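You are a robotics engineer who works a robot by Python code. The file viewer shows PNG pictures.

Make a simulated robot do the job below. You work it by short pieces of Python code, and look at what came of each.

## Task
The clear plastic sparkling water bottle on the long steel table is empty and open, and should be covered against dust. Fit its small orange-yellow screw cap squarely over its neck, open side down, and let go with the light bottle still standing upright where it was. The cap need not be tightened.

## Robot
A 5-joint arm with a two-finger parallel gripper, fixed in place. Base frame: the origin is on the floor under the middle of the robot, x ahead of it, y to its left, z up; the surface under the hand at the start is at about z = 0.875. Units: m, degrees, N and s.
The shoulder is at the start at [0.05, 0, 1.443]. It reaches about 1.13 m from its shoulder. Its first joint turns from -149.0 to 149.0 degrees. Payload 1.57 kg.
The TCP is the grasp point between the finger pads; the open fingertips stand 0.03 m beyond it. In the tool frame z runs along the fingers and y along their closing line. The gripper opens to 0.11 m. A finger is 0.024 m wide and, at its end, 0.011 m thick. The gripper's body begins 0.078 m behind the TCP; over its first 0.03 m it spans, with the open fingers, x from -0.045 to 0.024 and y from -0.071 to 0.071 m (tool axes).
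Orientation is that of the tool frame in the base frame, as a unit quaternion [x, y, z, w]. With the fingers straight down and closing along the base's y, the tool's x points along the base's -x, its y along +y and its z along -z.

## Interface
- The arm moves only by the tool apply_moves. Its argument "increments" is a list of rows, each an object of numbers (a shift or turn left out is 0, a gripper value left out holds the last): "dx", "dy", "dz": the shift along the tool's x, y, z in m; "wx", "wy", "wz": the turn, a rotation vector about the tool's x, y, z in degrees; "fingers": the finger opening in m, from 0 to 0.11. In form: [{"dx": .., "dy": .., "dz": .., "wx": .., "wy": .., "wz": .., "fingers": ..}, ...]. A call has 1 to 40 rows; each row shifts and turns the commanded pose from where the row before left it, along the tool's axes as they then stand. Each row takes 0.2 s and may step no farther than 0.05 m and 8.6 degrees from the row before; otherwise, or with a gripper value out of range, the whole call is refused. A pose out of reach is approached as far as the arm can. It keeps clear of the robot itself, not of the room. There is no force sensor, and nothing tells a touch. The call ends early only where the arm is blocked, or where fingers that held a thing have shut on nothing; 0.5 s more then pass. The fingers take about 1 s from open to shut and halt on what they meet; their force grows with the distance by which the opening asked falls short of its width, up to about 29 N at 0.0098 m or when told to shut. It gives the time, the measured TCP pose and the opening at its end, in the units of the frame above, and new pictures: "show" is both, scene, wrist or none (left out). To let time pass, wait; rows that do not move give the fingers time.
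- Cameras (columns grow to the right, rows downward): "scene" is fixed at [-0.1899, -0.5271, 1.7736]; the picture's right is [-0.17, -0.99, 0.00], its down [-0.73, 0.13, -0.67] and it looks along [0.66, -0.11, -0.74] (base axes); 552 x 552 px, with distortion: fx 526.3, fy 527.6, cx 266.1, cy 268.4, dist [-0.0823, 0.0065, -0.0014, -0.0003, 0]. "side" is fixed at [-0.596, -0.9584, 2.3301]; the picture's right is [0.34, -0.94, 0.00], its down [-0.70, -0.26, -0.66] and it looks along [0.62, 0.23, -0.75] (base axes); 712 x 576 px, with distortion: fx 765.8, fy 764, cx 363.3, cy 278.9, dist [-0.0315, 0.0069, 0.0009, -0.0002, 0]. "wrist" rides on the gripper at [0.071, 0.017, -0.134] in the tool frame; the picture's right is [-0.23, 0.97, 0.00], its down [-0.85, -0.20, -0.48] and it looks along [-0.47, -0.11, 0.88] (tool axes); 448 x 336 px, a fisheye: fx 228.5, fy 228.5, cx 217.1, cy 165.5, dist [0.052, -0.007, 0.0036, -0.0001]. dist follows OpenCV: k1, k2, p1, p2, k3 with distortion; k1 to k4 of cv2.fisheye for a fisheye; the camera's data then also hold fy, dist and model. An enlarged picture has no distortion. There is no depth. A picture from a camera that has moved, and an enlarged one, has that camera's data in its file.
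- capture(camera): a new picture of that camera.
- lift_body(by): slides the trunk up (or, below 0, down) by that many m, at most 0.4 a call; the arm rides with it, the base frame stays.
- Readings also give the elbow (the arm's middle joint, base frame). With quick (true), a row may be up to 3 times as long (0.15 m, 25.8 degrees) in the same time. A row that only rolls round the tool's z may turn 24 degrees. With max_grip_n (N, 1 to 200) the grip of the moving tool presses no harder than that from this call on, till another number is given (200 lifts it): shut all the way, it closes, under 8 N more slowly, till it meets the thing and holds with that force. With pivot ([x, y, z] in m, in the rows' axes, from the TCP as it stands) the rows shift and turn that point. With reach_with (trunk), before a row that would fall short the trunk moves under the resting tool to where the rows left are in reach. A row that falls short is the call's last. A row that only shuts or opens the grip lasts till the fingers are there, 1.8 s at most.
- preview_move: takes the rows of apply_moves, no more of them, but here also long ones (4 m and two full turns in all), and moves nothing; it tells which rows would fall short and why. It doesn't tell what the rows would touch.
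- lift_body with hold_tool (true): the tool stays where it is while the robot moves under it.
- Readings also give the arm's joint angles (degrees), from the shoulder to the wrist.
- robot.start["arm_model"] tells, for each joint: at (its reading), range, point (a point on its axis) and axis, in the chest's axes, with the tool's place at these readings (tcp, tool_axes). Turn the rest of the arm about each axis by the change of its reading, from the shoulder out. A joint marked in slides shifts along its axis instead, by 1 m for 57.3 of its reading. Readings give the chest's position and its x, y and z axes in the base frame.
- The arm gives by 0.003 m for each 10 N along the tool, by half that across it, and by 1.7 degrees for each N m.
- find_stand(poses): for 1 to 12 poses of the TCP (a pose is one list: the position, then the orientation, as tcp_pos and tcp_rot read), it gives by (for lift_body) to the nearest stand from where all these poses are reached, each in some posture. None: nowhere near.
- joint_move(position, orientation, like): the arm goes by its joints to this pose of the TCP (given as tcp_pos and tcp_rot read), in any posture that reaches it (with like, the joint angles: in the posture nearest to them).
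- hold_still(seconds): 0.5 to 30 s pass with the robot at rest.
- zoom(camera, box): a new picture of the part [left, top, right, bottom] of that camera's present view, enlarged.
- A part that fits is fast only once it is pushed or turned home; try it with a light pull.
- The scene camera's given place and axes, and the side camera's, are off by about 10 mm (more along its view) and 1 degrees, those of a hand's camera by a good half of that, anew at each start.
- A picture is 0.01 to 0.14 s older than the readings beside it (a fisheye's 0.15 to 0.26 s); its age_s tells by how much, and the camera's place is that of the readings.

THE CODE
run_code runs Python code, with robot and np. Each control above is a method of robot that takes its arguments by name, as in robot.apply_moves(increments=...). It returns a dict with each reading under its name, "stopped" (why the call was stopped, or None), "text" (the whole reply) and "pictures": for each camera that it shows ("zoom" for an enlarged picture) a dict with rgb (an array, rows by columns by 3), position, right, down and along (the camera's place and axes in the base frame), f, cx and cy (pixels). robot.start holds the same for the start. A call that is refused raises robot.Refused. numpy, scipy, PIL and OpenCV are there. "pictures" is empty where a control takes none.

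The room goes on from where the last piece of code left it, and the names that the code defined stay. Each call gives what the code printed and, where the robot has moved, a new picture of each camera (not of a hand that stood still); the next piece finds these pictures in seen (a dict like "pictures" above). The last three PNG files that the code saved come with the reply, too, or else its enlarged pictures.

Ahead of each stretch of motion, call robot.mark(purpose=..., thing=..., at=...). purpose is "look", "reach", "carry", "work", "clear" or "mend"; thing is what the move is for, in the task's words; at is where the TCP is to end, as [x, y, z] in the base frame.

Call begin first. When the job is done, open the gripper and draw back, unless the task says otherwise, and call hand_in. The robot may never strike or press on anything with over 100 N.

Request:
begin()

```text
The code runs in /workdir/runs/start0.
time_s: 0.0
tcp_pos: [0.7692, -0.2736, 1.2055]
tcp_rot: [-0.001, 1.0, 0.0, 0.0]
finger_gap: 0.1099
joint angles: [20.8, 0.0, 0.0, 14.3, 0.0, -90.0, -20.8]
elbow: [0.6755, -0.2362, 1.4442]
trunk travel left (down, up): [-0.938, 0.032]
chest position: [-0.0005, -0.0001, 1.4427]
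chest axes: [[1.0, -0.0002, 0.0001], [0.0002, 1.0, 0.0], [-0.0001, 0.0, 1.0]]
at 0 s; pictures: scene, wrist, side
```

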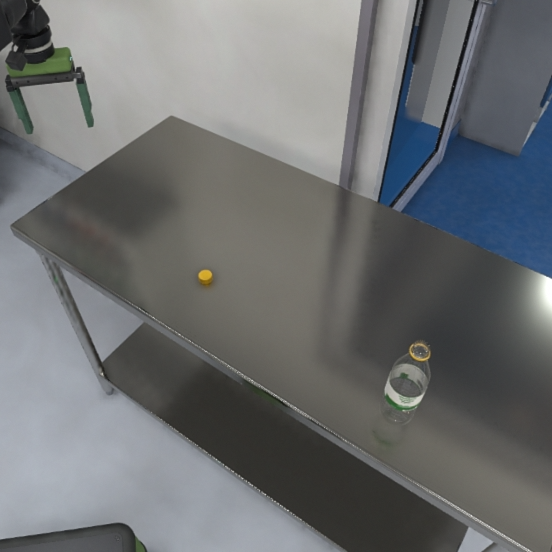

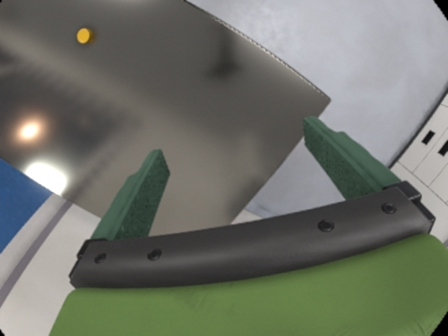

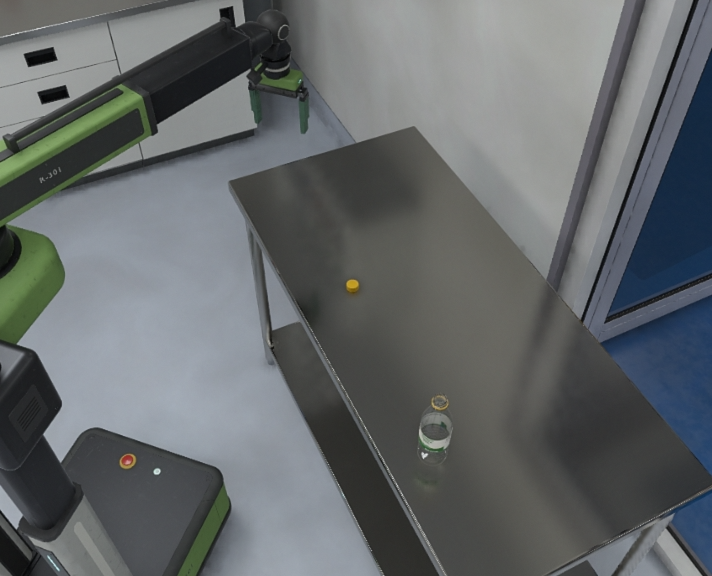

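```python
import json
print(robot.start.keys())
print(robot.start['arm_model'])
for k,p in robot.start['pictures'].items():
    print(k,{a:b for a,b in p.items() if a!='rgb'})
from PIL import Image
Z={}
Z['sc_cap']=robot.zoom(camera='scene',box=[175,247,235,307])
Z['sd_cap']=robot.zoom(camera='side',box=[322,256,382,316])
Z['wr_cap']=robot.zoom(camera='wrist',box=[54,6,114,66])
for k,v in Z.items():
    p=v['pictures']['zoom']
    print(k,p['rgb'].shape,{a:b for a,b in p.items() if a!='rgb'})
    Image.fromarray(p['rgb']).save(k+'.png')
print(v['text'])
```

```text
dict_keys(['stopped', 'text', 'time_s', 'tcp_pos', 'tcp_rot', 'finger_gap', 'joint angles', 'elbow', 'trunk travel left (down, up)', 'chest position', 'chest axes', 'pictures', 'arm_model'])
{'at': [20.78, 0.0, 0.0, 14.3, 0.0, -90.0, -20.77], 'range': [[-147.0, 147.0], [0.0, 0.0], [0.0, 0.0], [0.0, 22.0], [-164.0, 164.0], [-115.0, 115.0], [-172.0, 172.0]], 'point': [[0.0501, 0.0, -0.1099], [0.0501, 0.0, 0.0001], [0.4241, -0.1419, 0.0001], [0.6761, -0.2375, 0.0001], [0.6761, -0.2375, 0.0001], [0.7696, -0.273, 0.0001], [0.7696, -0.273, -0.0649]], 'axis': [[-0.0001, 0.0, -1.0], [0.0, 0.0, 0.0], [0.0, 0.0, 0.0], [0.935, -0.3547, -0.0001], [0.935, -0.3547, -0.0001], [-0.3547, -0.935, 0.0001], [-0.0001, -0.0001, -1.0]], 'slides': [False, False, False, True, False, False, False], 'tcp': [0.7696, -0.273, -0.2379], 'tool_axes': [[-1.0, 0.0002, 0.0001], [0.0002, 1.0, -0.0001], [-0.0001, -0.0001, -1.0]]}
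scene {'position': array([-0.1899, -0.5271,  1.7736]), 'right': array([-0.1703, -0.9854,  0.    ]), 'down': array([-0.7285,  0.1259, -0.6734]), 'along': array([ 0.6636, -0.1147, -0.7393]), 'f': 526.3, 'cx': 266.1, 'cy': 268.4, 'fy': 527.6, 'dist': array([-0.0823,  0.0065, -0.0014, -0.0003,  0.    ]), 'model': 'radial', 'age_s': 0.05}
wrist {'position': array([ 0.6995, -0.2572,  1.3389]), 'right': array([ 2.278e-01,  9.738e-01, -2.000e-04]), 'down': array([ 0.8543, -0.1997,  0.4797]), 'along': array([ 0.4671, -0.1094, -0.8774]), 'f': 228.5, 'cx': 217.1, 'cy': 165.5, 'fy': 228.5, 'dist': array([ 0.052 , -0.007 ,  0.0036, -0.0001]), 'model': 'fisheye', 'age_s': 0.218}
side {'position': array([-0.596 , -0.9584,  2.3301]), 'right': array([ 0.3403, -0.9403,  0.    ]), 'down': array([-0.7048, -0.2551, -0.662 ]), 'along': array([ 0.6225,  0.2253, -0.7495]), 'f': 765.8, 'cx': 363.3, 'cy': 278.9, 'fy': 764.0, 'dist': array([-0.0315,  0.0069,  0.0009, -0.0002,  0.    ]), 'model': 'radial', 'age_s': 0.047}
sc_cap (552, 552, 3) {'position': array([-0.1899, -0.5271,  1.7736]), 'right': array([-0.1703, -0.9854,  0.    ]), 'down': array([-0.7285,  0.1259, -0.6734]), 'along': array([ 0.6636, -0.1147, -0.7393]), 'f': 4819.8, 'cx': 836.4, 'cy': 197.0, 'age_s': 0.05}
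sd_cap (577, 712, 3) {'position': array([-0.596 , -0.9584,  2.3301]), 'right': array([ 0.3403, -0.9403,  0.    ]), 'down': array([-0.7048, -0.2551, -0.662 ]), 'along': array([ 0.6225,  0.2253, -0.7495]), 'f': 7347.2, 'cx': 464.0, 'cy': 220.2, 'age_s': 0.047}
wr_cap (448, 448, 3) {'position': array([ 0.6995, -0.2572,  1.3389]), 'right': array([ 2.278e-01,  9.738e-01, -2.000e-04]), 'down': array([ 0.8543, -0.1997,  0.4797]), 'along': array([ 0.4671, -0.1094, -0.8774]), 'f': 889.1, 'cx': 900.2, 'cy': 882.4, 'age_s': 0.218}
3.89 times; it has an f, cx and cy of its own
at 0 s; pictures: sc_cap.png, sd_cap.png, wr_cap.png
```

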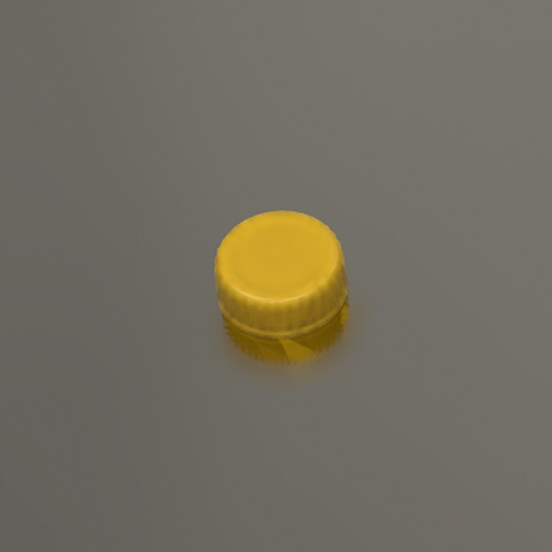

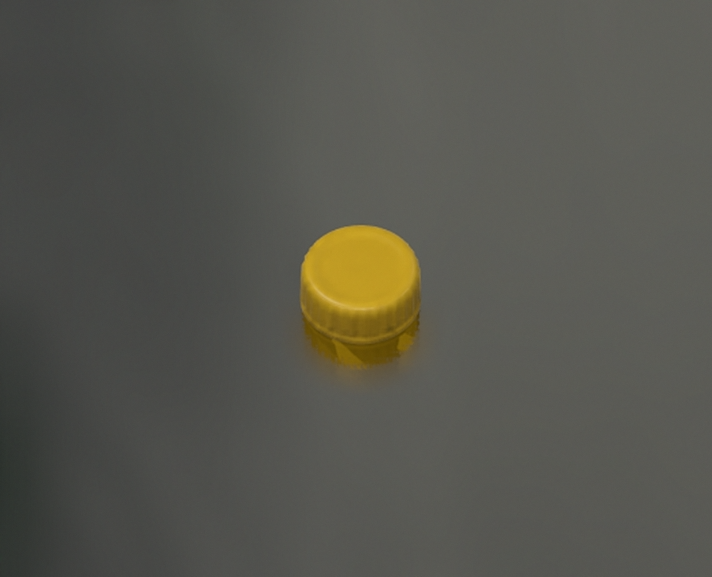

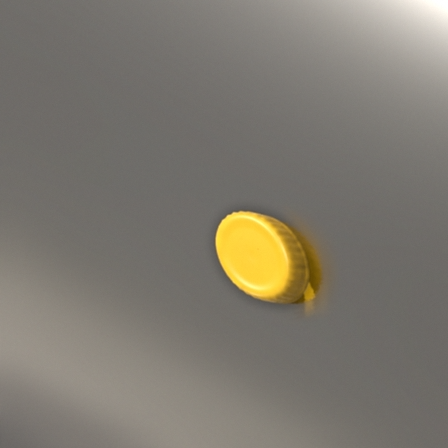

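```python
def zm(name,cam,box):
    v=robot.zoom(camera=cam,box=box); p=v['pictures']['zoom']; Z[name]=p
    print(name,p['rgb'].shape,p['f'],p['cx'],p['cy'],v['text'][:40])
    Image.fromarray(p['rgb']).save(name+'.png'); return p
for k in list(Z): Z[k]=Z[k]['pictures']['zoom']
zm('sc_bot','scene',[355,328,460,433])
zm('sc_neck','scene',[395,327,445,377])
zm('sd_neck','side',[415,378,465,428])
```

```text
sc_bot (552, 552, 3) 2669.3 -452.6 -301.3 5.07 times; it has an f, cx and cy of it
sc_neck (552, 552, 3) 5623.1 -1386.8 -626.1 10.68 times; it has an f, cx and cy of i
sd_neck (577, 712, 3) 8789.5 -525.5 -1140.2 11.48 times; it has an f, cx and cy of i
at 0 s; pictures: sc_bot.png, sc_neck.png, sd_neck.png
```

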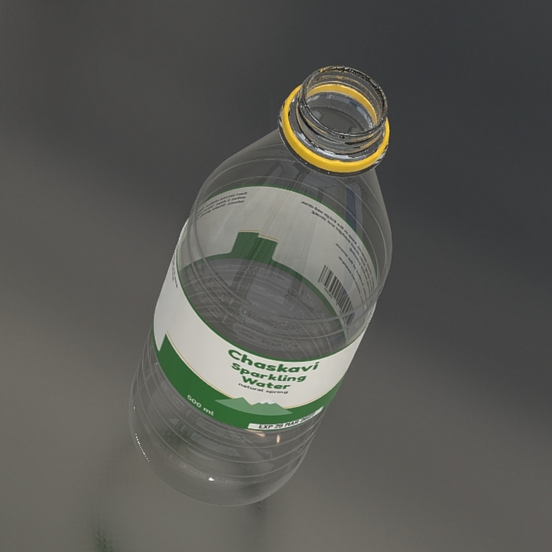

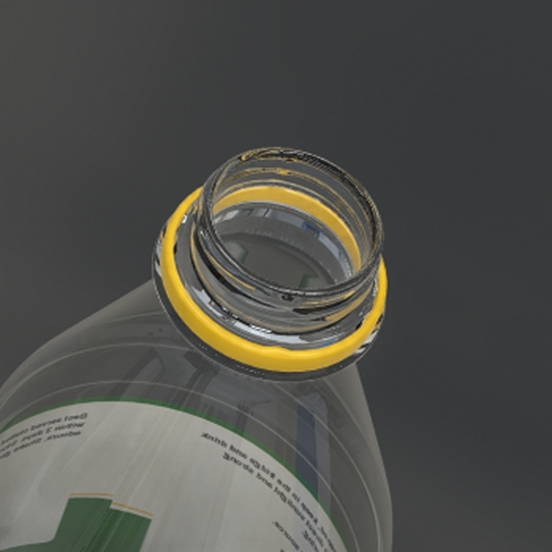

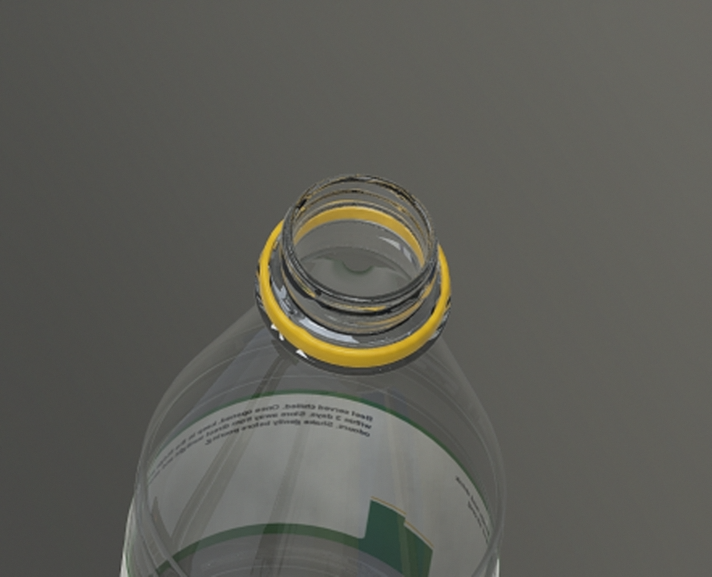

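```python
from scipy.spatial.transform import Rotation as Rot
def ray(p,u,v):
    d=p['along']+p['right']*(u-p['cx'])/p['f']+p['down']*(v-p['cy'])/p['f']
    return np.array(p['position']),d/np.linalg.norm(d)
def tri(rs):
    A=np.zeros((3,3));b=np.zeros(3)
    for o,d in rs:
        M=np.eye(3)-np.outer(d,d);A+=M;b+=M@o
    x=np.linalg.solve(A,b)
    return x,[np.linalg.norm(np.cross(x-o,d)) for o,d in rs]
def onz(r,z):
    o,d=r;return o+d*(z-o[2])/d[2]
def proj(p,X):
    X=np.atleast_2d(X)-p['position']
    z=X@p['along'];return np.c_[p['cx']+p['f']*(X@p['right'])/z,p['cy']+p['f']*(X@p['down'])/z]
rs=[ray(Z['sc_cap'],278,256),ray(Z['sd_cap'],361,267),ray(Z['wr_cap'],252,255)]
print(tri(rs),tri(rs[:2]))
for r in rs: print(onz(r,0.888))
rs=[ray(Z['sc_neck'],291,226),ray(Z['sd_neck'],360,240)]
print(tri(rs))
print(onz(ray(Z['sc_bot'],222,440),0.875))
zm('sd_bot','side',[385,385,485,485])
zm('sc_g0','scene',[0,30,120,150])
zm('sd_g0','side',[225,40,335,150])
```

```text
(array([ 0.58763457, -0.51290131,  0.89286615]), [np.float64(0.01815834211102189), np.float64(0.01372428469875725), np.float64(0.005952349011959987)]) (array([ 0.52025417, -0.52796453,  0.97270268]), [np.float64(0.009402488206104193), np.float64(0.009402488206104292)])
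[ 0.60906345 -0.52590927  0.888     ]
[ 0.57732309 -0.50521704  0.888     ]
[ 0.58756066 -0.50881626  0.888     ]
(array([ 0.19295824, -0.82952869,  1.11434369]), [np.float64(0.009297947183182656), np.float64(0.009297947183182722)])
[ 0.21583423 -0.84603582  0.875     ]
sd_bot (577, 712, 3) 4391.1 -56.1 -609.8 5.73 times; it has an f, cx and cy of it
sc_g0 (552, 552, 3) 2253.9 1183.7 1059.5 4.28 times; it has an f, cx and cy of it
sd_g0 (577, 712, 3) 3974.6 790.0 1248.7 5.19 times; it has an f, cx and cy of it
at 0 s; pictures: sd_bot.png, sc_g0.png, sd_g0.png
```

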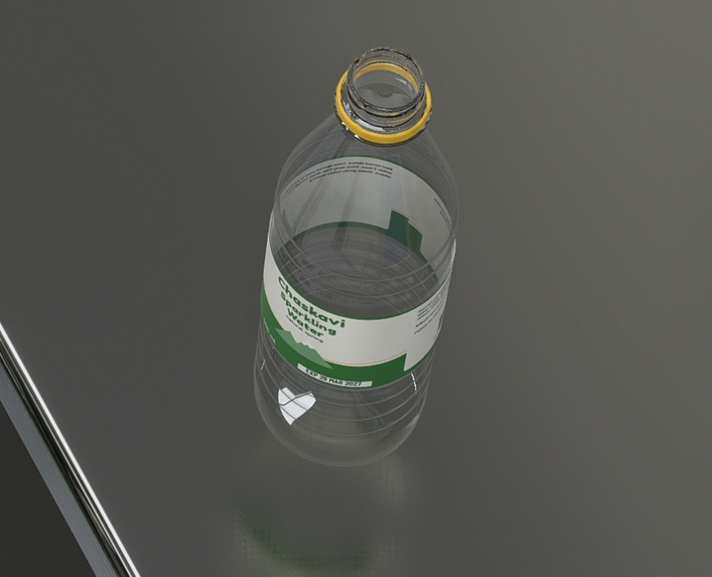

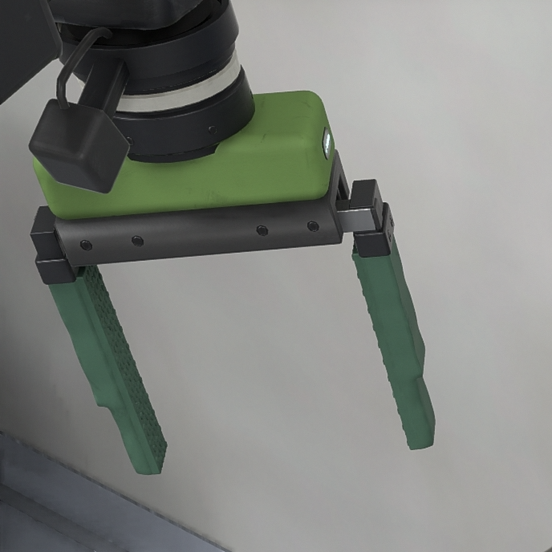

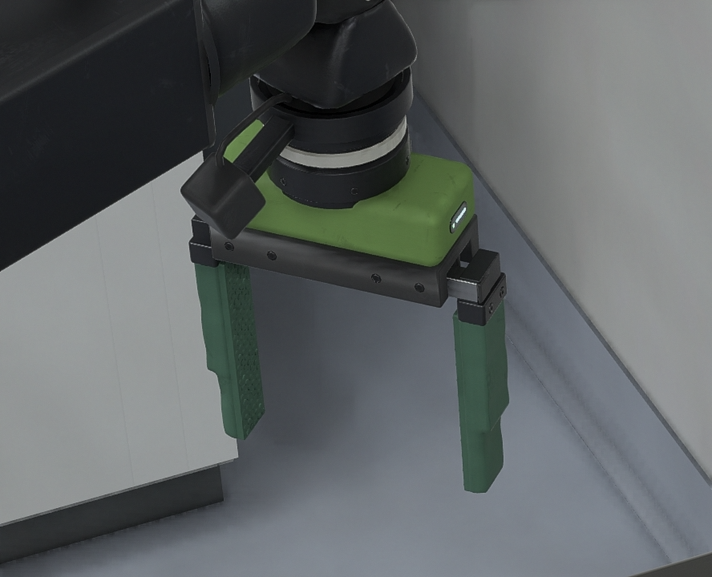

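```python
st=robot.start
cur_p=np.array(st['tcp_pos']);cur_R=Rot.from_quat(st['tcp_rot'])
def Rdown(az):
    # tool x at azimuth az, z down
    a=np.radians(az);x=np.array([np.cos(a),np.sin(a),0]);z=np.array([0,0,-1.]);return Rot.from_matrix(np.c_[x,np.cross(z,x),z])
def rows_for(p0,R0,poses):
    rows=[]
    for p,R,g in poses:
        d=R0.inv().apply(np.array(p)-p0);w=(R0.inv()*R).as_rotvec(degrees=True)
        r=dict(dx=float(d[0]),dy=float(d[1]),dz=float(d[2]),wx=float(w[0]),wy=float(w[1]),wz=float(w[2]))
        if g is not None:r['fingers']=float(g)
        rows.append(r);p0=np.array(p);R0=R
    return rows
r=robot.preview_move(increments=rows_for(cur_p,cur_R,[([0.588,-0.51,0.96],Rdown(180),None),([0.588,-0.51,0.908],Rdown(180),None),([0.5,-0.6,1.16],Rdown(170),None),([0.2,-0.84,1.16],Rdown(165),None)]))
print(r['text'])
print(robot.find_stand(poses=[[0.588,-0.51,0.908]+list(Rdown(180).as_quat())])['text'])
zm('wr_g0','wrist',[60,100,260,300])
zm('wr_g0b','wrist',[270,90,430,250])
```

```text
would fall short: row 1, 2, 3, 4 (row 1: the arm can't take that pose from this posture; short by 0.384 m and 0.0 degrees; no clear posture reaches the last pose from here; with reach_with the robot looks for a place from which the rows are in reach)
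by: None
wr_g0 (448, 448, 3) 401.0 363.0 136.9 1.75 times; it has an f, cx and cy of it
wr_g0b (448, 448, 3) 410.5 -96.8 211.2 1.80 times; it has an f, cx and cy of it
at 0 s; pictures: scene, wrist, side, wr_g0.png, wr_g0b.png
```

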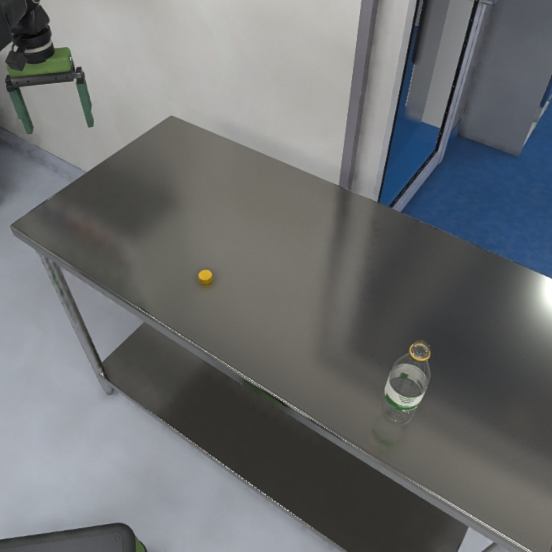

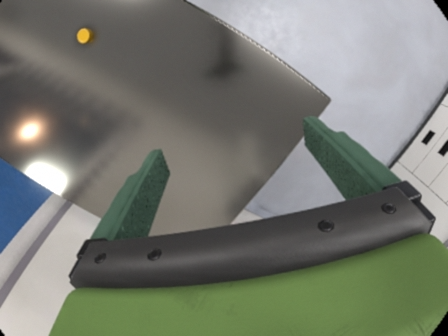

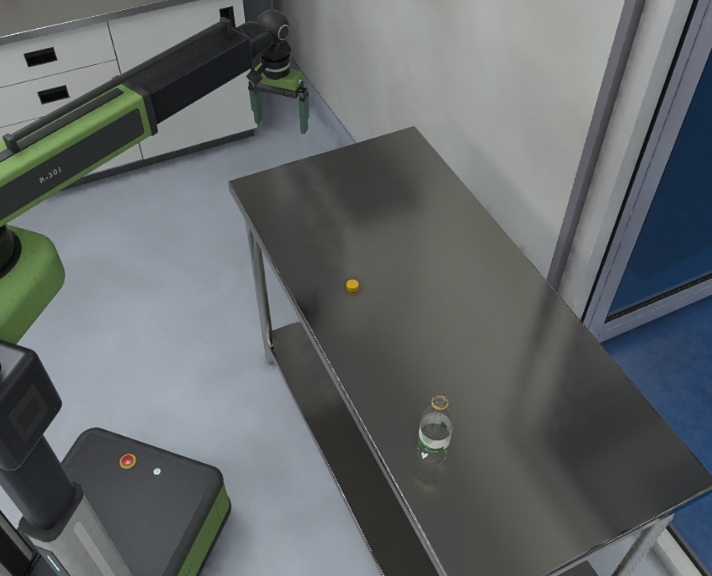

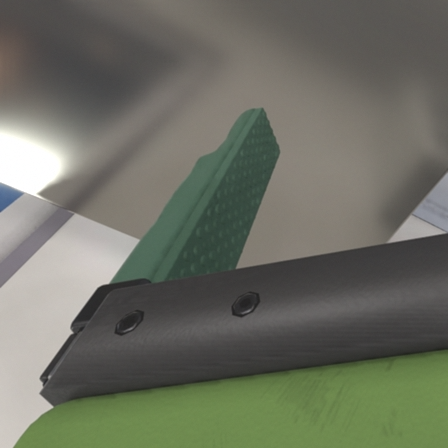

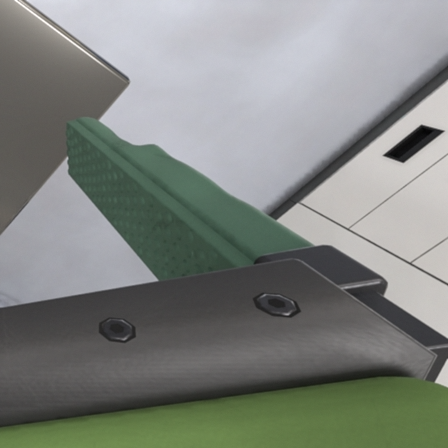

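```python
for dz in [0.005,0.01,0.02,0.03,0.05,0.08,0.12,-0.01,-0.03]:
    print(dz,robot.preview_move(increments=[dict(dz=dz)])['text'])
print(robot.preview_move(increments=rows_for(cur_p,cur_R,[([0.588,-0.51,cur_p[2]],Rdown(180),None),([0.2,-0.84,cur_p[2]],Rdown(165),None)]))['text'])
print(robot.preview_move(increments=[dict(dz=0.02)]*15)['text'])
for z in [1.2055,1.15,1.1055,1.05,1.0055,0.96,0.9555,0.93,0.9055]:
    print(z,robot.find_stand(poses=[[0.588,-0.51,z]+list(Rdown(180).as_quat())])['text'])
```

```text
0.005 would fall short: row 1 (row 1: the arm can't take that pose from this posture; short by 0.005 m and 0.0 degrees; no clear posture reaches the last pose from here; with reach_with the robot looks for a place from which the rows are in reach)
0.01 would fall short: row 1 (row 1: the arm can't take that pose from this posture; short by 0.01 m and 0.0 degrees; no clear posture reaches the last pose from here; with reach_with the robot looks for a place from which the rows are in reach)
0.02 would fall short: row 1 (row 1: the arm can't take that pose from this posture; short by 0.02 m and 0.0 degrees; no clear posture reaches the last pose from here; with reach_with the robot looks for a place from which the rows are in reach)
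0.03 would fall short: row 1 (row 1: the arm can't take that pose from this posture; short by 0.029 m and 0.0 degrees; no clear posture reaches the last pose from here; with reach_with the robot looks for a place from which the rows are in reach)
0.05 would fall short: row 1 (row 1: the arm can't take that pose from this posture; short by 0.049 m and 0.0 degrees; the last pose is in reach with the trunk moved by -0.05 m; with reach_with the robot looks for a place from which the rows are in reach)
0.08 would fall short: row 1 (row 1: the arm can't take that pose from this posture; short by 0.079 m and 0.0 degrees; no clear posture reaches the last pose from here; with reach_with the robot looks for a place from which the rows are in reach)
0.12 would fall short: row 1 (row 1: the arm can't take that pose from this posture; short by 0.119 m and 0.0 degrees; no clear posture reaches the last pose from here; with reach_with the robot looks for a place from which the rows are in reach)
-0.01 would fall short: row 1 (row 1: the arm can't take that pose from this posture; short by 0.01 m and 0.0 degrees; no clear posture reaches the last pose from here; with reach_with the robot looks for a place from which the rows are in reach)
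-0.03 would fall short: row 1 (row 1: the arm can't take that pose from this posture; short by 0.031 m and 0.0 degrees; no clear posture reaches the last pose from here; with reach_with the robot looks for a place from which the rows are in reach)
would fall short: row 2 (row 2: the arm can't take that pose from this posture; short by 0.15 m and 4.0 degrees; another posture of the arm reaches the last pose; with reach_with the robot looks for a place from which the rows are in reach)
would fall short: row 1, 2, 3, 4, 5, 6, 7, 8, 9, 10, 11, 12, 13, 14, 15 (row 1: the arm can't take that pose from this posture; short by 0.02 m and 0.0 degrees; the last pose is in reach with the trunk moved by -0.3 m; with reach_with the robot looks for a place from which the rows are in reach)
1.2055 by: 0.0
1.15 by: None
1.1055 by: -0.1
1.05 by: None
1.0055 by: -0.2
0.96 by: None
0.9555 by: None
0.93 by: None
0.9055 by: -0.3
at 0 s; pictures: scene, wrist, side
```

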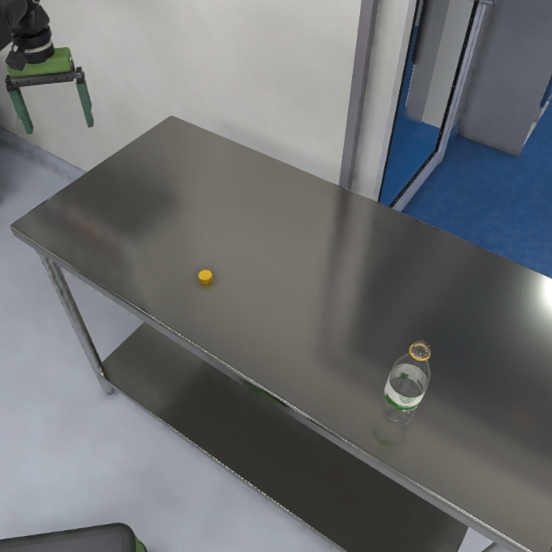

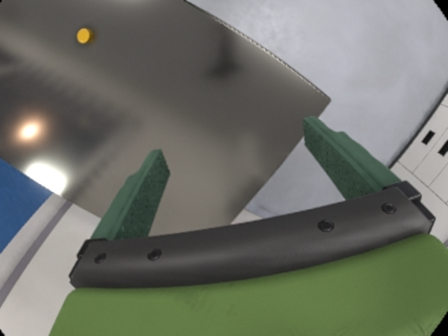

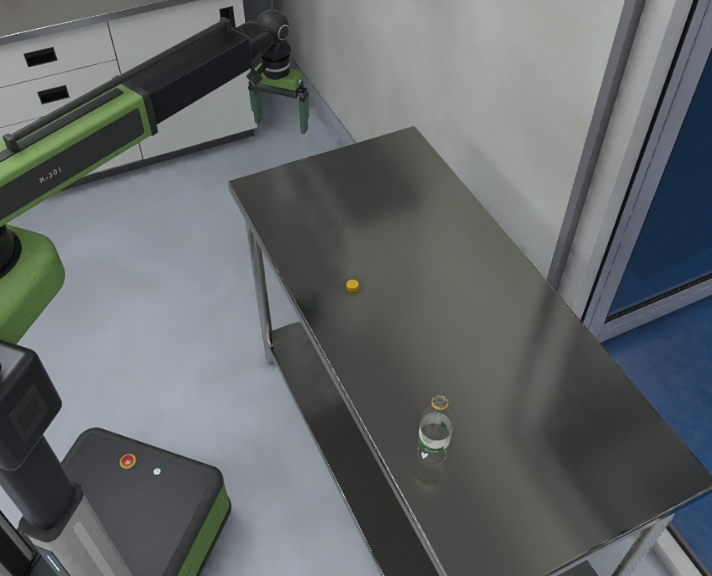

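```python
print({k:v for k,v in st.items() if k not in('pictures','arm_model','text')})
zm('sc_c1','scene',[0,200,56,256]);zm('sd_c1','side',[200,152,260,212]);zm('wr_c1','wrist',[300,70,360,130])
zm('sc_c2','scene',[142,86,202,146]);zm('sd_c2','side',[384,97,444,157])
zm('sc_s0','scene',[0,35,90,125]);zm('sd_s0','side',[238,55,322,139])
import os
def mont(names,fn):
    ims=[Z[n]['rgb'] for n in names];H=max(i.shape[0] for i in ims)
    out=np.concatenate([np.pad(i,((0,H-i.shape[0]),(0,0),(0,0))) for i in ims],1);Image.fromarray(out).save(fn)
mont(['sc_c1','sd_c1','wr_c1'],'m1.png');mont(['sc_c2','sd_c2'],'m2.png');mont(['sc_s0','sd_s0'],'m3.png')
```

```text
{'stopped': None, 'time_s': 0.0, 'tcp_pos': [0.7692, -0.2736, 1.2055], 'tcp_rot': [-0.001, 1.0, 0.0, 0.0], 'finger_gap': 0.1099, 'joint angles': [20.8, 0.0, 0.0, 14.3, 0.0, -90.0, -20.8], 'elbow': [0.6755, -0.2362, 1.4442], 'trunk travel left (down, up)': [-0.938, 0.032], 'chest position': [-0.0005, -0.0001, 1.4427], 'chest axes': [[1.0, -0.0002, 0.0001], [0.0002, 1.0, 0.0], [-0.0001, 0.0, 1.0]]}
sc_c1 (552, 552, 3) 4906.5 2536.5 658.2 9.32 times; it has an f, cx and cy of it
sd_c1 (577, 712, 3) 7316.4 1631.8 1219.0 9.55 times; it has an f, cx and cy of it
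wr_c1 (448, 448, 3) 1215.0 -461.5 626.2 5.32 times; it has an f, cx and cy of it
sc_c2 (552, 552, 3) 4715.6 1128.1 1651.2 8.96 times; it has an f, cx and cy of it
sd_c2 (577, 712, 3) 7306.2 -129.2 1744.7 9.54 times; it has an f, cx and cy of it
sc_s0 (552, 552, 3) 2977.8 1563.0 1369.1 5.66 times; it has an f, cx and cy of it
sd_s0 (577, 712, 3) 5202.1 923.4 1531.2 6.79 times; it has an f, cx and cy of it
at 0 s; pictures: m1.png, m2.png, m3.png
```

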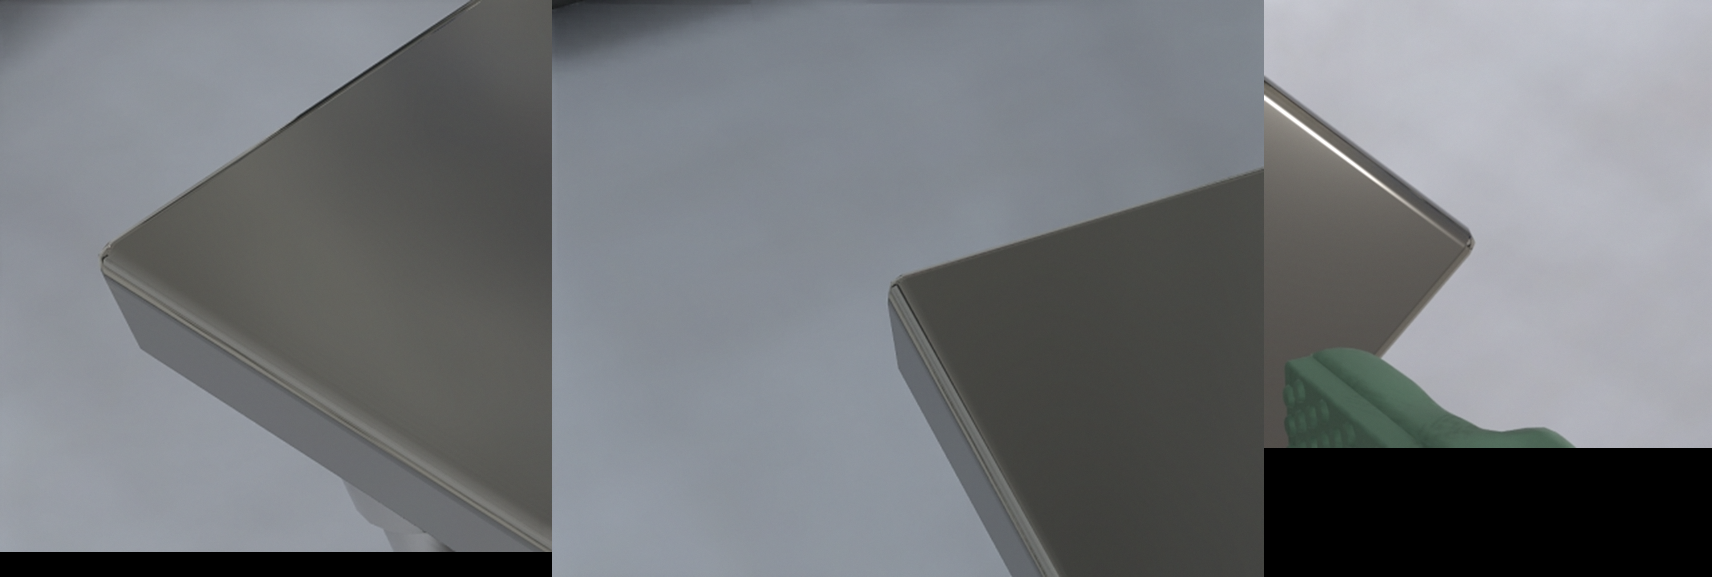

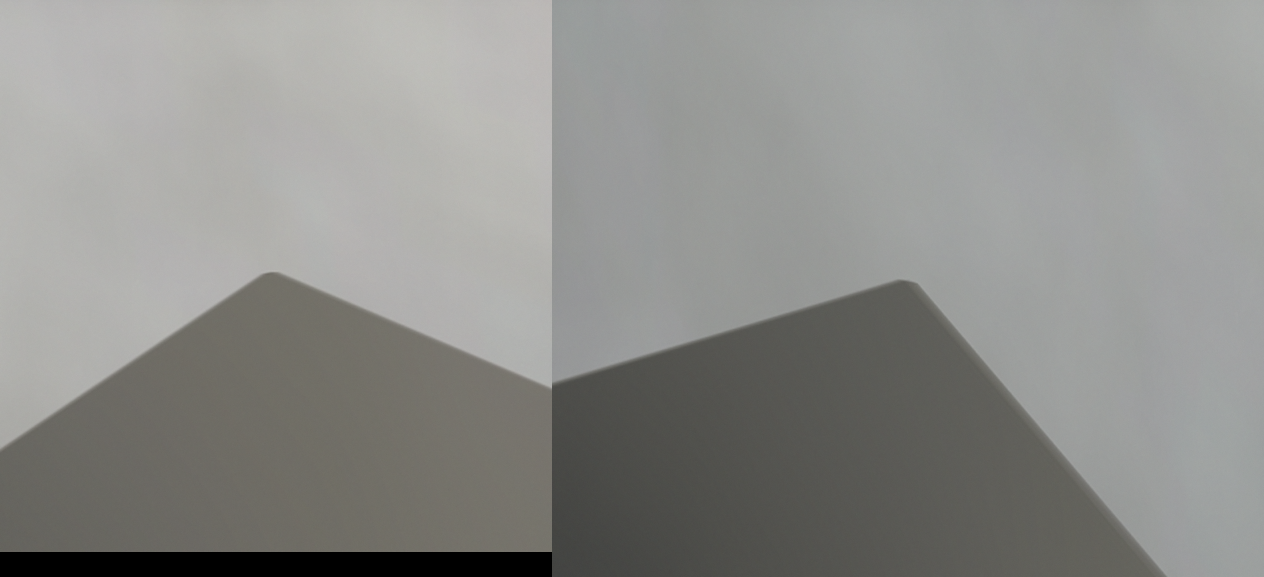

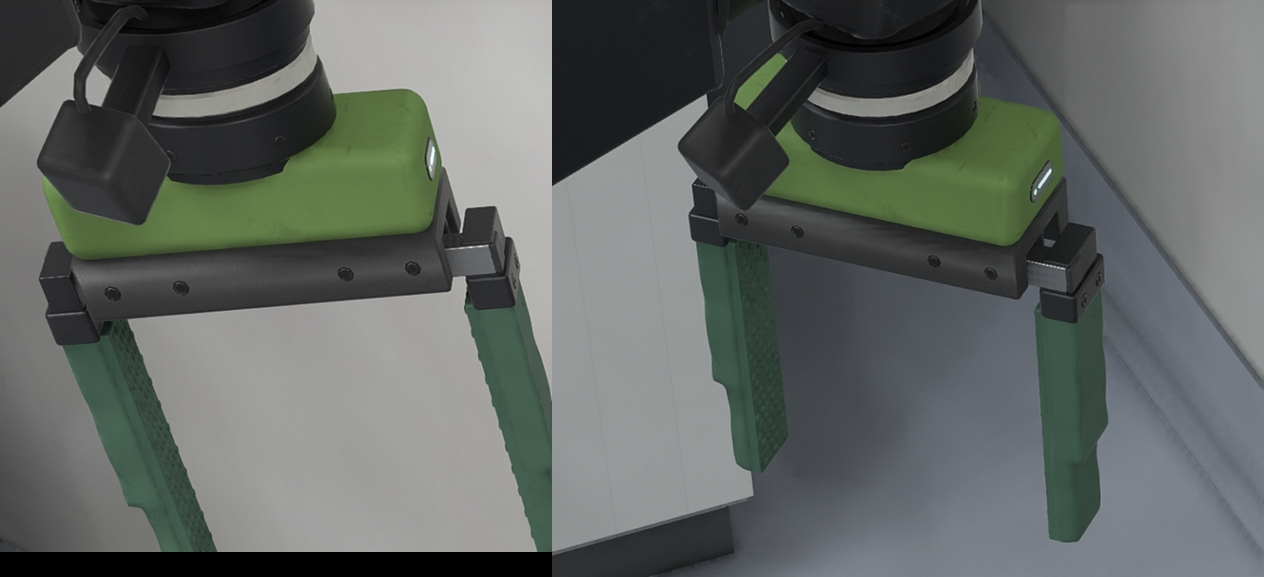

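```python
from scipy.optimize import least_squares
POSE={0:(np.array(st['tcp_pos']),Rot.from_quat(st['tcp_rot']),st['finger_gap'])}
OBS=[]  # (zoomname, pose id, point, u, v, sigma px)
def ob(z,k,pt,u,v,s=1.5):OBS.append((z,k,pt,u,v,s))
for pt,uv in zip(['S1','S2','S3','S4'],[(112.5,293.5),(180.5,288),(345.5,274),(412.5,268.5)]):ob('sc_s0',0,pt,*uv,1)
for pt,uv in zip(['S1','S2','S3','S4'],[(189,219),(245,231),(382,261),(438.5,273.5)]):ob('sd_s0',0,pt,*uv,1)
ob('wr_g0',0,'S4',129,322,1);ob('wr_g0',0,'S3',246,304,1);ob('wr_g0b',0,'S2',117,329,1);ob('wr_g0b',0,'S1',277,304,1)
ob('wr_g0',0,'F-+',262,108);ob('wr_g0',0,'F--',280,152);ob('wr_g0b',0,'F++',68,123);ob('wr_g0b',0,'F+-',69,172,3)
ob('sc_g0',0,'F++',160,473,2);ob('sc_g0',0,'F+-',167,445,2);ob('sc_g0',0,'F-+',410,449,2)
ob('sd_s0',0,'F++',210,472,2);ob('sd_s0',0,'F+-',236,437,2);ob('sd_s0',0,'F-+',498,539,2)
ob('sc_c1',0,'C1',105,257,4);ob('sd_c1',0,'C1',342,287,4);ob('wr_c1',0,'C1',207,242,2)
ob('sc_c2',0,'C2',272,272,4);ob('sd_c2',0,'C2',358,280,4)
ob('sc_cap',0,'cap',278,256,2);ob('sd_cap',0,'cap',361,267,2);ob('wr_cap',0,'cap',252,255,2)
ob('sc_neck',0,'neck',291,226,2);ob('sd_neck',0,'neck',360,240,2)
PRI=dict(sc=(np.zeros(6),[.008,.008,.015,.012,.012,.012]),sd=(np.zeros(6),[.008,.008,.015,.012,.012,.012]),wr=(np.zeros(6),[.004,.004,.008,.007,.007,.007]),
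 S=(np.array([.012,.05,.028,-.07]),[.02]*4),F=(np.array([.011,0,.03]),[.002,.001,.0007]),tz=(np.array([.875]),[.003]),
 C1=(np.array([.75,-.05]),[1,1]),C2=(np.array([1.25,-.45]),[1,1]),cap=(np.array([.588,-.51,.013]),[1,1,.001]),neck=(np.array([.2,-.84,1.1]),[1,1,1]))
def unpack(x,pri):
    P={};i=0
    for k,(m,s) in pri.items():P[k]=x[i:i+len(m)];i+=len(m)
    return P
def tpose(P,k):
    p,R,g=POSE[k];d=P['p%d'%k];return p+d[:3],Rot.from_rotvec(d[3:])*R,g
w0=st['pictures']['wrist'];p0,R0,_=POSE[0]
WR_p=R0.inv().apply(w0['position']-p0);WR_M=R0.inv().as_matrix()@np.c_[w0['right'],w0['down'],w0['along']]
print(WR_p,WR_M.T)
def cam(P,zn,k):
    p=Z[zn];c=zn[:2];d=P[c]
    if c=='wr':
        tp,tR,_=tpose(P,k);o=tp+tR.apply(WR_p);M=tR.as_matrix()@WR_M
    else:o=p['position'];M=np.c_[p['right'],p['down'],p['along']]
    o=o+M@d[:3];M=M@Rot.from_rotvec(d[3:]).as_matrix()
    return dict(position=o,right=M[:,0],down=M[:,1],along=M[:,2],f=p['f'],cx=p['cx'],cy=p['cy'])
def point(P,pt,k):
    tp,tR,g=tpose(P,k)
    if pt[0]=='S':
        x,y1,y2,z=P['S'];return tp+tR.apply([x,[y1,y2,-y2,-y1][int(pt[1])-1],z])
    if pt[0]=='F':
        w,e,z=P['F'];sy=1 if pt[1]=='+' else -1;sx=1 if pt[2]=='+' else -1
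        return tp+tR.apply([sx*w,sy*(g/2+e),z])
    if pt[0]=='C':return np.r_[P[pt],P['tz']]
    if pt=='cap':return P['cap']+[0,0,P['tz'][0]]
    if pt[0]=='H':return tp+tR.apply(P[pt])
    return P[pt]
def BA(verbose=True):
    pri=dict(PRI)
    for k in POSE:pri['p%d'%k]=(np.zeros(6),[.0005]*3+[.0015]*3)
    x0=np.concatenate([m for m,s in pri.values()]);sg=np.concatenate([s for m,s in pri.values()])
    def res(x):
        P=unpack(x,pri)
        return np.concatenate([(proj(cam(P,z,k),point(P,pt,k))[0]-[u,v])/s for z,k,pt,u,v,s in OBS]+[(x-x0)/sg])
    r=least_squares(res,x0,x_scale=np.minimum(sg,.01),loss='soft_l1',f_scale=2)
    P=unpack(r.x,pri);SD=unpack(np.sqrt(np.diag(np.linalg.inv(r.jac.T@r.jac))),pri)
    np.set_printoptions(precision=4,suppress=True,linewidth=150)
    for k in P:print(k,P[k],'+-',SD[k])
    for o,e in zip(OBS,r.fun[:2*len(OBS)].reshape(-1,2)):
        if np.abs(e).max()>1.5:print(o,e)
    return P
P=BA()
```

```text
[ 0.06966706  0.01653937 -0.1334    ] [[-2.29747142e-01  9.73342453e-01  2.00000000e-04]
 [-8.53898892e-01 -2.01408199e-01 -4.79700000e-01]
 [-4.66880266e-01 -1.10333980e-01  8.77400000e-01]]
sc [ 0.0047  0.0086  0.008  -0.0094 -0.0043 -0.0002] +- [0.0038 0.0036 0.0065 0.0033 0.003  0.0023]
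sd [-0.0015  0.0032  0.0103  0.0012  0.0109  0.0027] +- [0.0052 0.0055 0.0109 0.003  0.0027 0.0026]
wr [-0.0103 -0.0008  0.004   0.004  -0.0138 -0.0034] +- [0.0003 0.0009 0.0014 0.0047 0.0025 0.002 ]
S [ 0.023   0.0458  0.0251 -0.0862] +- [0.0008 0.0003 0.0002 0.0011]
F [0.0113 0.0007 0.0299] +- [0.0003 0.0004 0.0007]
tz [0.875] +- [0.002]
C1 [ 0.8384 -0.0568] +- [0.0021 0.0018]
C2 [ 1.2639 -0.4789] +- [0.0048 0.0026]
cap [ 0.5825 -0.5241  0.0134] +- [0.0021 0.0017 0.0009]
neck [ 0.2047 -0.8386  1.0848] +- [0.0041 0.0034 0.0032]
p0 [0.     0.     0.     0.0002 0.0002 0.0001] +- [0.0005 0.0005 0.0005 0.0014 0.0015 0.0015]
at 0 s; pictures: none, as the robot has not moved
```

```python
def glide(p0,az0,p1,az1,n,g0=None,g1=None):
    ps=[]
    for i in range(1,n+1):
        t=i/n;s=t*t*(3-2*t)
        ps.append((np.array(p0)+(np.array(p1)-p0)*s,Rdown(az0+(az1-az0)*s),None if g1 is None else g0+(g1-g0)*t))
    return rows_for(np.array(p0),Rdown(az0),ps)
def rd(r):
    print({k:v for k,v in r.items() if k in('stopped','time_s','tcp_pos','tcp_rot','finger_gap','joint angles','chest position','trunk travel left (down, up)')})
rows=glide(np.array([0.7694,-0.2733,1.205]),180,[0.5825,-0.5241,1.205],180,10,0.11,0.06)
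pv=robot.preview_move(increments=rows);print(pv['text'])
if 'short' not in pv['text'] or 'no row' in pv['text']:
    robot.mark(purpose='reach',thing='orange-yellow screw cap',at=[0.5825,-0.5241,0.908])
    r=robot.apply_moves(increments=rows);rd(r)
```

```text
every row is in reach
{'stopped': None, 'time_s': 2.6, 'tcp_pos': [0.5807, -0.522, 1.2055], 'tcp_rot': [-0.001, 1.0, -0.001, -0.001], 'finger_gap': 0.0601, 'joint angles': [44.5, 0.0, 0.0, 12.9, -0.2, -90.0, -44.6], 'trunk travel left (down, up)': [-0.938, 0.032], 'chest position': [-0.0005, -0.0001, 1.4427]}
at 3 s; pictures: scene, wrist, side
```

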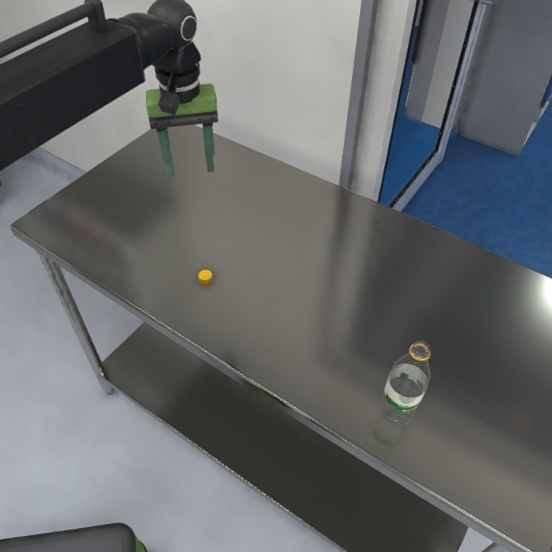

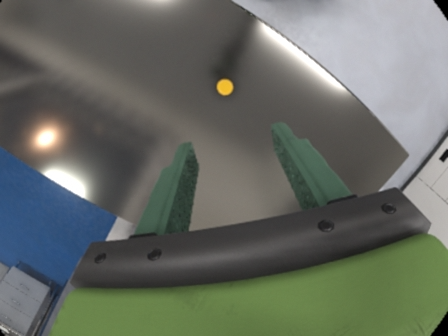

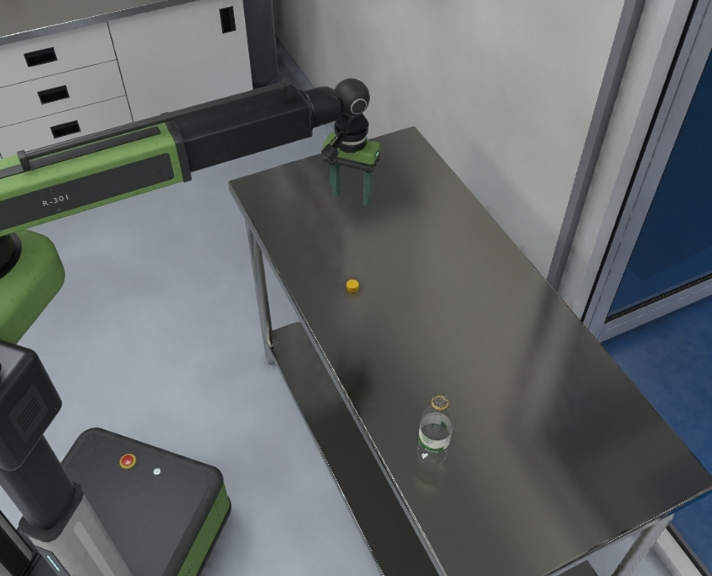

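```python
c=robot.capture(camera='wrist');print(c['text']);print(c.keys())
w=c['pictures']['wrist'];print({a:b for a,b in w.items() if a!='rgb'})
def pose_from_w(w):
    M=np.c_[w['right'],w['down'],w['along']];R=Rot.from_matrix(M@WR_M.T);return w['position']-R.apply(WR_p),R
pp,RR=pose_from_w(w);print(pp,RR.as_quat())
zm('sc_s1','scene',[140,95,230,185]);zm('sd_s1','side',[312,132,392,212])
zm('wr_cap1','wrist',[195,57,255,117]);zm('wr_c11','wrist',[378,126,438,186]);zm('wr_g1','wrist',[170,80,310,220])
mont(['sc_s1','sd_s1'],'m1.png');mont(['wr_cap1','wr_c11','wr_g1'],'m2.png')
```

```text
taken
dict_keys(['stopped', 'text', 'taken', 'pictures'])
{'position': array([ 0.5104, -0.5076,  1.3395]), 'right': array([ 0.2265,  0.974 , -0.0008]), 'down': array([ 0.8561, -0.1986,  0.4772]), 'along': array([ 0.4647, -0.1087, -0.8788]), 'f': 228.5, 'cx': 217.1, 'cy': 165.5, 'fy': 228.5, 'dist': array([ 0.052 , -0.007 ,  0.0036, -0.0001]), 'model': 'fisheye', 'age_s': 0.223}
[ 0.5797 -0.5239  1.2059] [-0.0017  1.      0.     -0.0015]
sc_s1 (552, 552, 3) 3168.1 769.1 1053.7 6.02 times; it has an f, cx and cy of it
sd_s1 (577, 712, 3) 5496.9 437.0 1058.8 7.18 times; it has an f, cx and cy of it
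wr_cap1 (448, 448, 3) 1508.1 166.9 772.0 6.60 times; it has an f, cx and cy of it
wr_c11 (448, 448, 3) 846.0 -696.3 273.6 3.70 times; it has an f, cx and cy of it
wr_g1 (448, 448, 3) 674.0 146.9 276.4 2.95 times; it has an f, cx and cy of it
at 3 s; pictures: wr_g1.png, m1.png, m2.png
```

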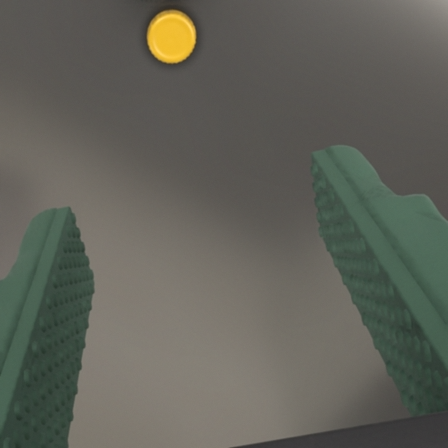

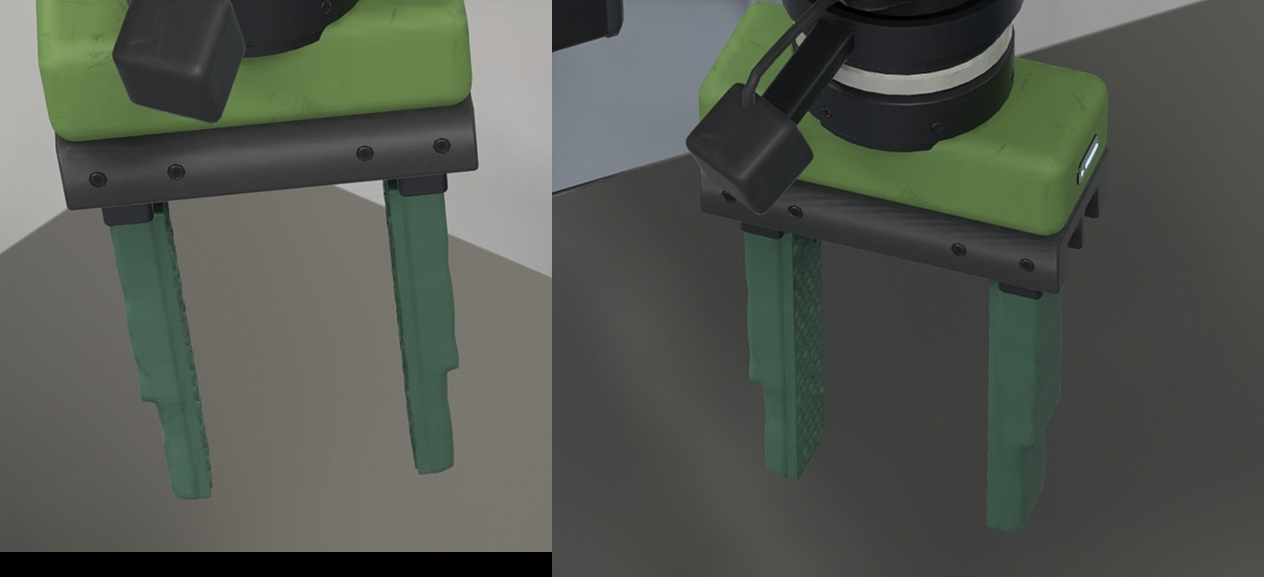

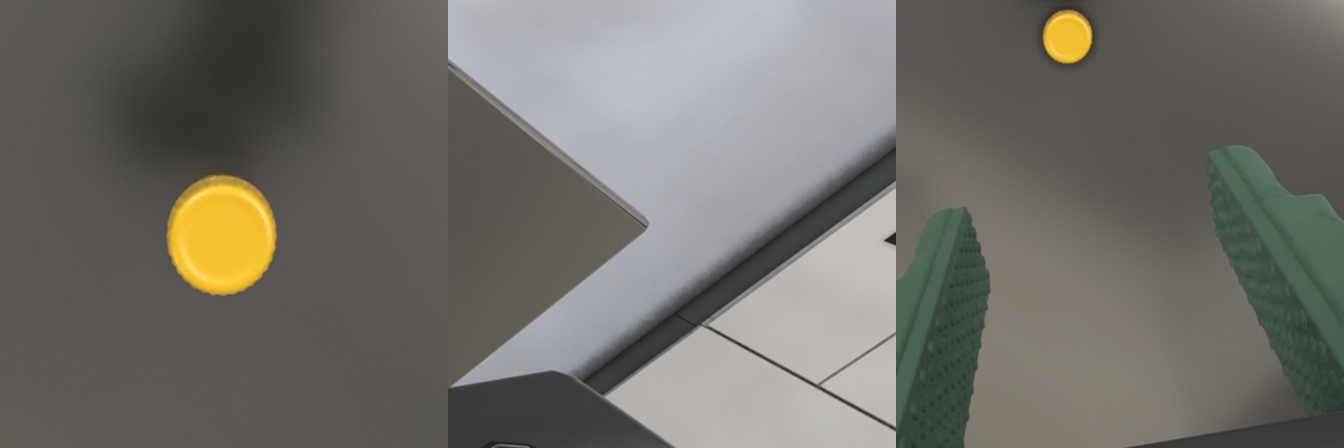

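```python
WR_p=np.array([0.0705,0.0168,-0.1338])
pp,RR=pose_from_w(w);POSE[1]=(pp,RR,0.0601);print(pp)
for pt,uv in zip(['S1','S2','S3','S4'],[(98,179),(176.5,171.5),(365,153),(442,145.5)]):ob('sc_s1',1,pt,*uv,1)
for pt,uv in zip(['S2','S3','S4'],[(243.5,211.5),(406.5,249.5),(474,265)]):ob('sd_s1',1,pt,*uv,1)
ob('sc_s1',1,'F++',210,497,2);ob('sc_s1',1,'F-+',418,474,2);ob('sd_s1',1,'F++',245,479,2);ob('sd_s1',1,'F-+',435,526,2)
ob('wr_cap1',1,'cap',222,239,1);ob('wr_c11',1,'C1',200,226,2)
ob('wr_g1',1,'F-+',69,207,2);ob('wr_g1',1,'F++',312,152,2)
P=BA()
import cv2
def circ(c,r,n=90):
    t=np.linspace(0,2*np.pi,n);return np.array(c)+np.c_[r*np.cos(t),r*np.sin(t),0*t]
def overlay(zn,k,curves,sc=2,crop=None):
    im=cv2.resize(Z[zn]['rgb'],None,fx=sc,fy=sc,interpolation=cv2.INTER_CUBIC);C=cam(P,zn,k)
    for X,col in curves:
        uv=(proj(C,X)+.5)*sc-.5
        cv2.polylines(im,[np.round(uv*16).astype(np.int32)],False,col,1,cv2.LINE_AA,4)
    if crop:im=im[crop[1]*sc:crop[3]*sc,crop[0]*sc:crop[2]*sc]
    return im
def savem(ims,fn):
    H=max(i.shape[0] for i in ims);Image.fromarray(np.concatenate([np.pad(i,((0,H-i.shape[0]),(0,0),(0,0))) for i in ims],1)).save(fn)
ct=point(P,'cap',0)
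cv=[(circ(ct,.015),(255,0,0)),(circ(ct-[0,0,.013],.015),(0,0,255))]
savem([overlay('sc_cap',0,cv,3,[190,190,380,380]),overlay('sd_cap',0,cv,3,[270,190,460,380]),overlay('wr_cap1',1,cv,3,[130,140,320,330])],'m1.png')
```

```text
[ 0.5806 -0.5242  1.2055]
sc [ 0.0052  0.0103  0.0006 -0.0097 -0.0023  0.0007] +- [0.0019 0.0028 0.003  0.0028 0.0019 0.0015]
sd [-0.0045  0.0035 -0.002   0.0001  0.013   0.0036] +- [0.0036 0.0044 0.0051 0.0026 0.0021 0.0019]
wr [-0.0104 -0.0002  0.0036  0.0023 -0.0148 -0.0025] +- [0.0002 0.0007 0.0009 0.0034 0.0017 0.0017]
S [ 0.0233  0.046   0.0252 -0.0872] +- [0.0006 0.0002 0.0001 0.0009]
F [0.0115 0.001  0.0298] +- [0.0003 0.0002 0.0007]
tz [0.8733] +- [0.0015]
C1 [ 0.8392 -0.0561] +- [0.0018 0.0014]
C2 [ 1.2661 -0.4816] +- [0.0039 0.0018]
cap [ 0.5807 -0.5255  0.0136] +- [0.0012 0.0007 0.0009]
neck [ 0.1999 -0.841   1.0853] +- [0.0018 0.0013 0.002 ]
p0 [-0.0002 -0.      0.0001  0.0002  0.001  -0.0003] +- [0.0005 0.0005 0.0004 0.0012 0.0014 0.0013]
p1 [ 0.0002  0.     -0.      0.0004 -0.0008  0.0002] +- [0.0005 0.0005 0.0004 0.0012 0.0014 0.0013]
at 3 s; pictures: m1.png
```

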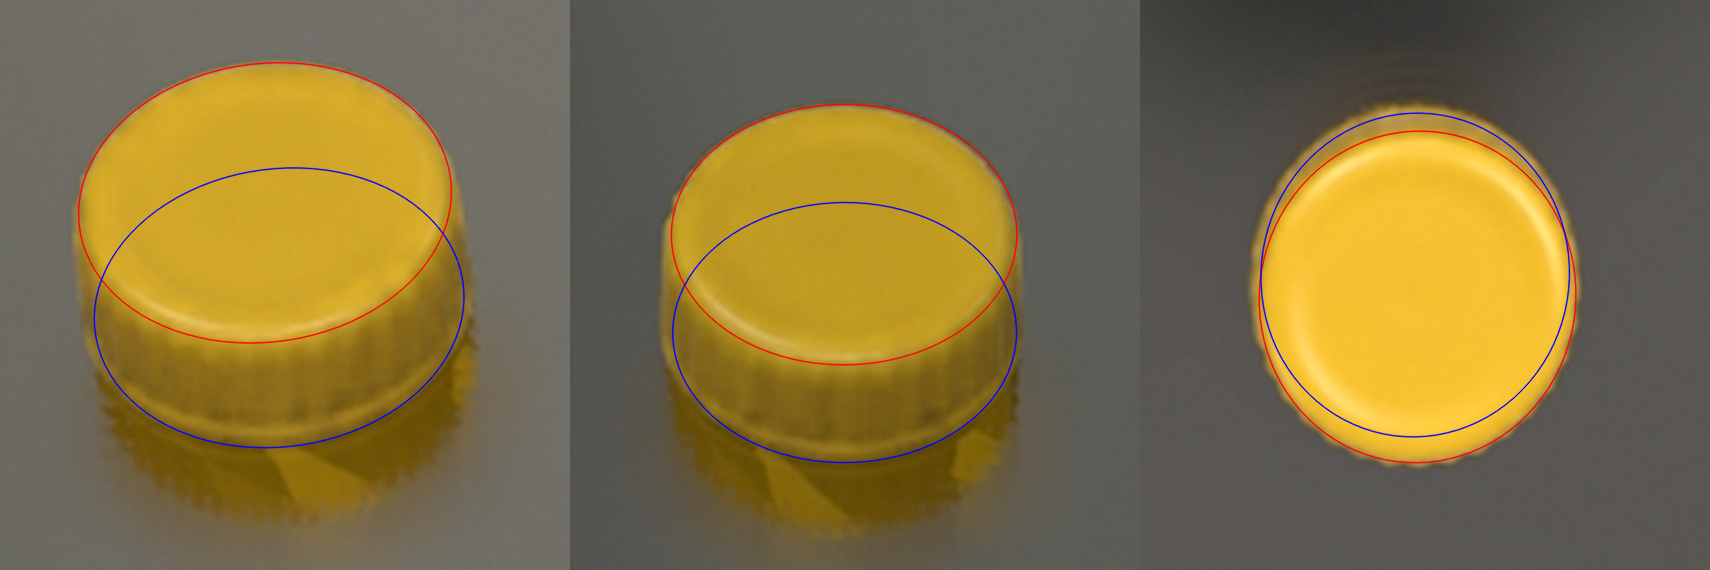

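```python
robot.mark(purpose='reach',thing='orange-yellow screw cap',at=[0.5807,-0.5245,0.925])
r=robot.lift_body(by=-0.28);rd(r)
```

```text
{'stopped': None, 'time_s': 6.2, 'tcp_pos': [0.5816, -0.5235, 0.9256], 'tcp_rot': [-0.001, 1.0, -0.001, -0.001], 'finger_gap': 0.0601, 'joint angles': [44.5, 0.0, 0.0, 12.9, -0.2, -90.0, -44.7], 'trunk travel left (down, up)': [-0.658, 0.312], 'chest position': [0.0002, -0.0003, 1.1638]}
at 6 s; pictures: scene, wrist, side
```

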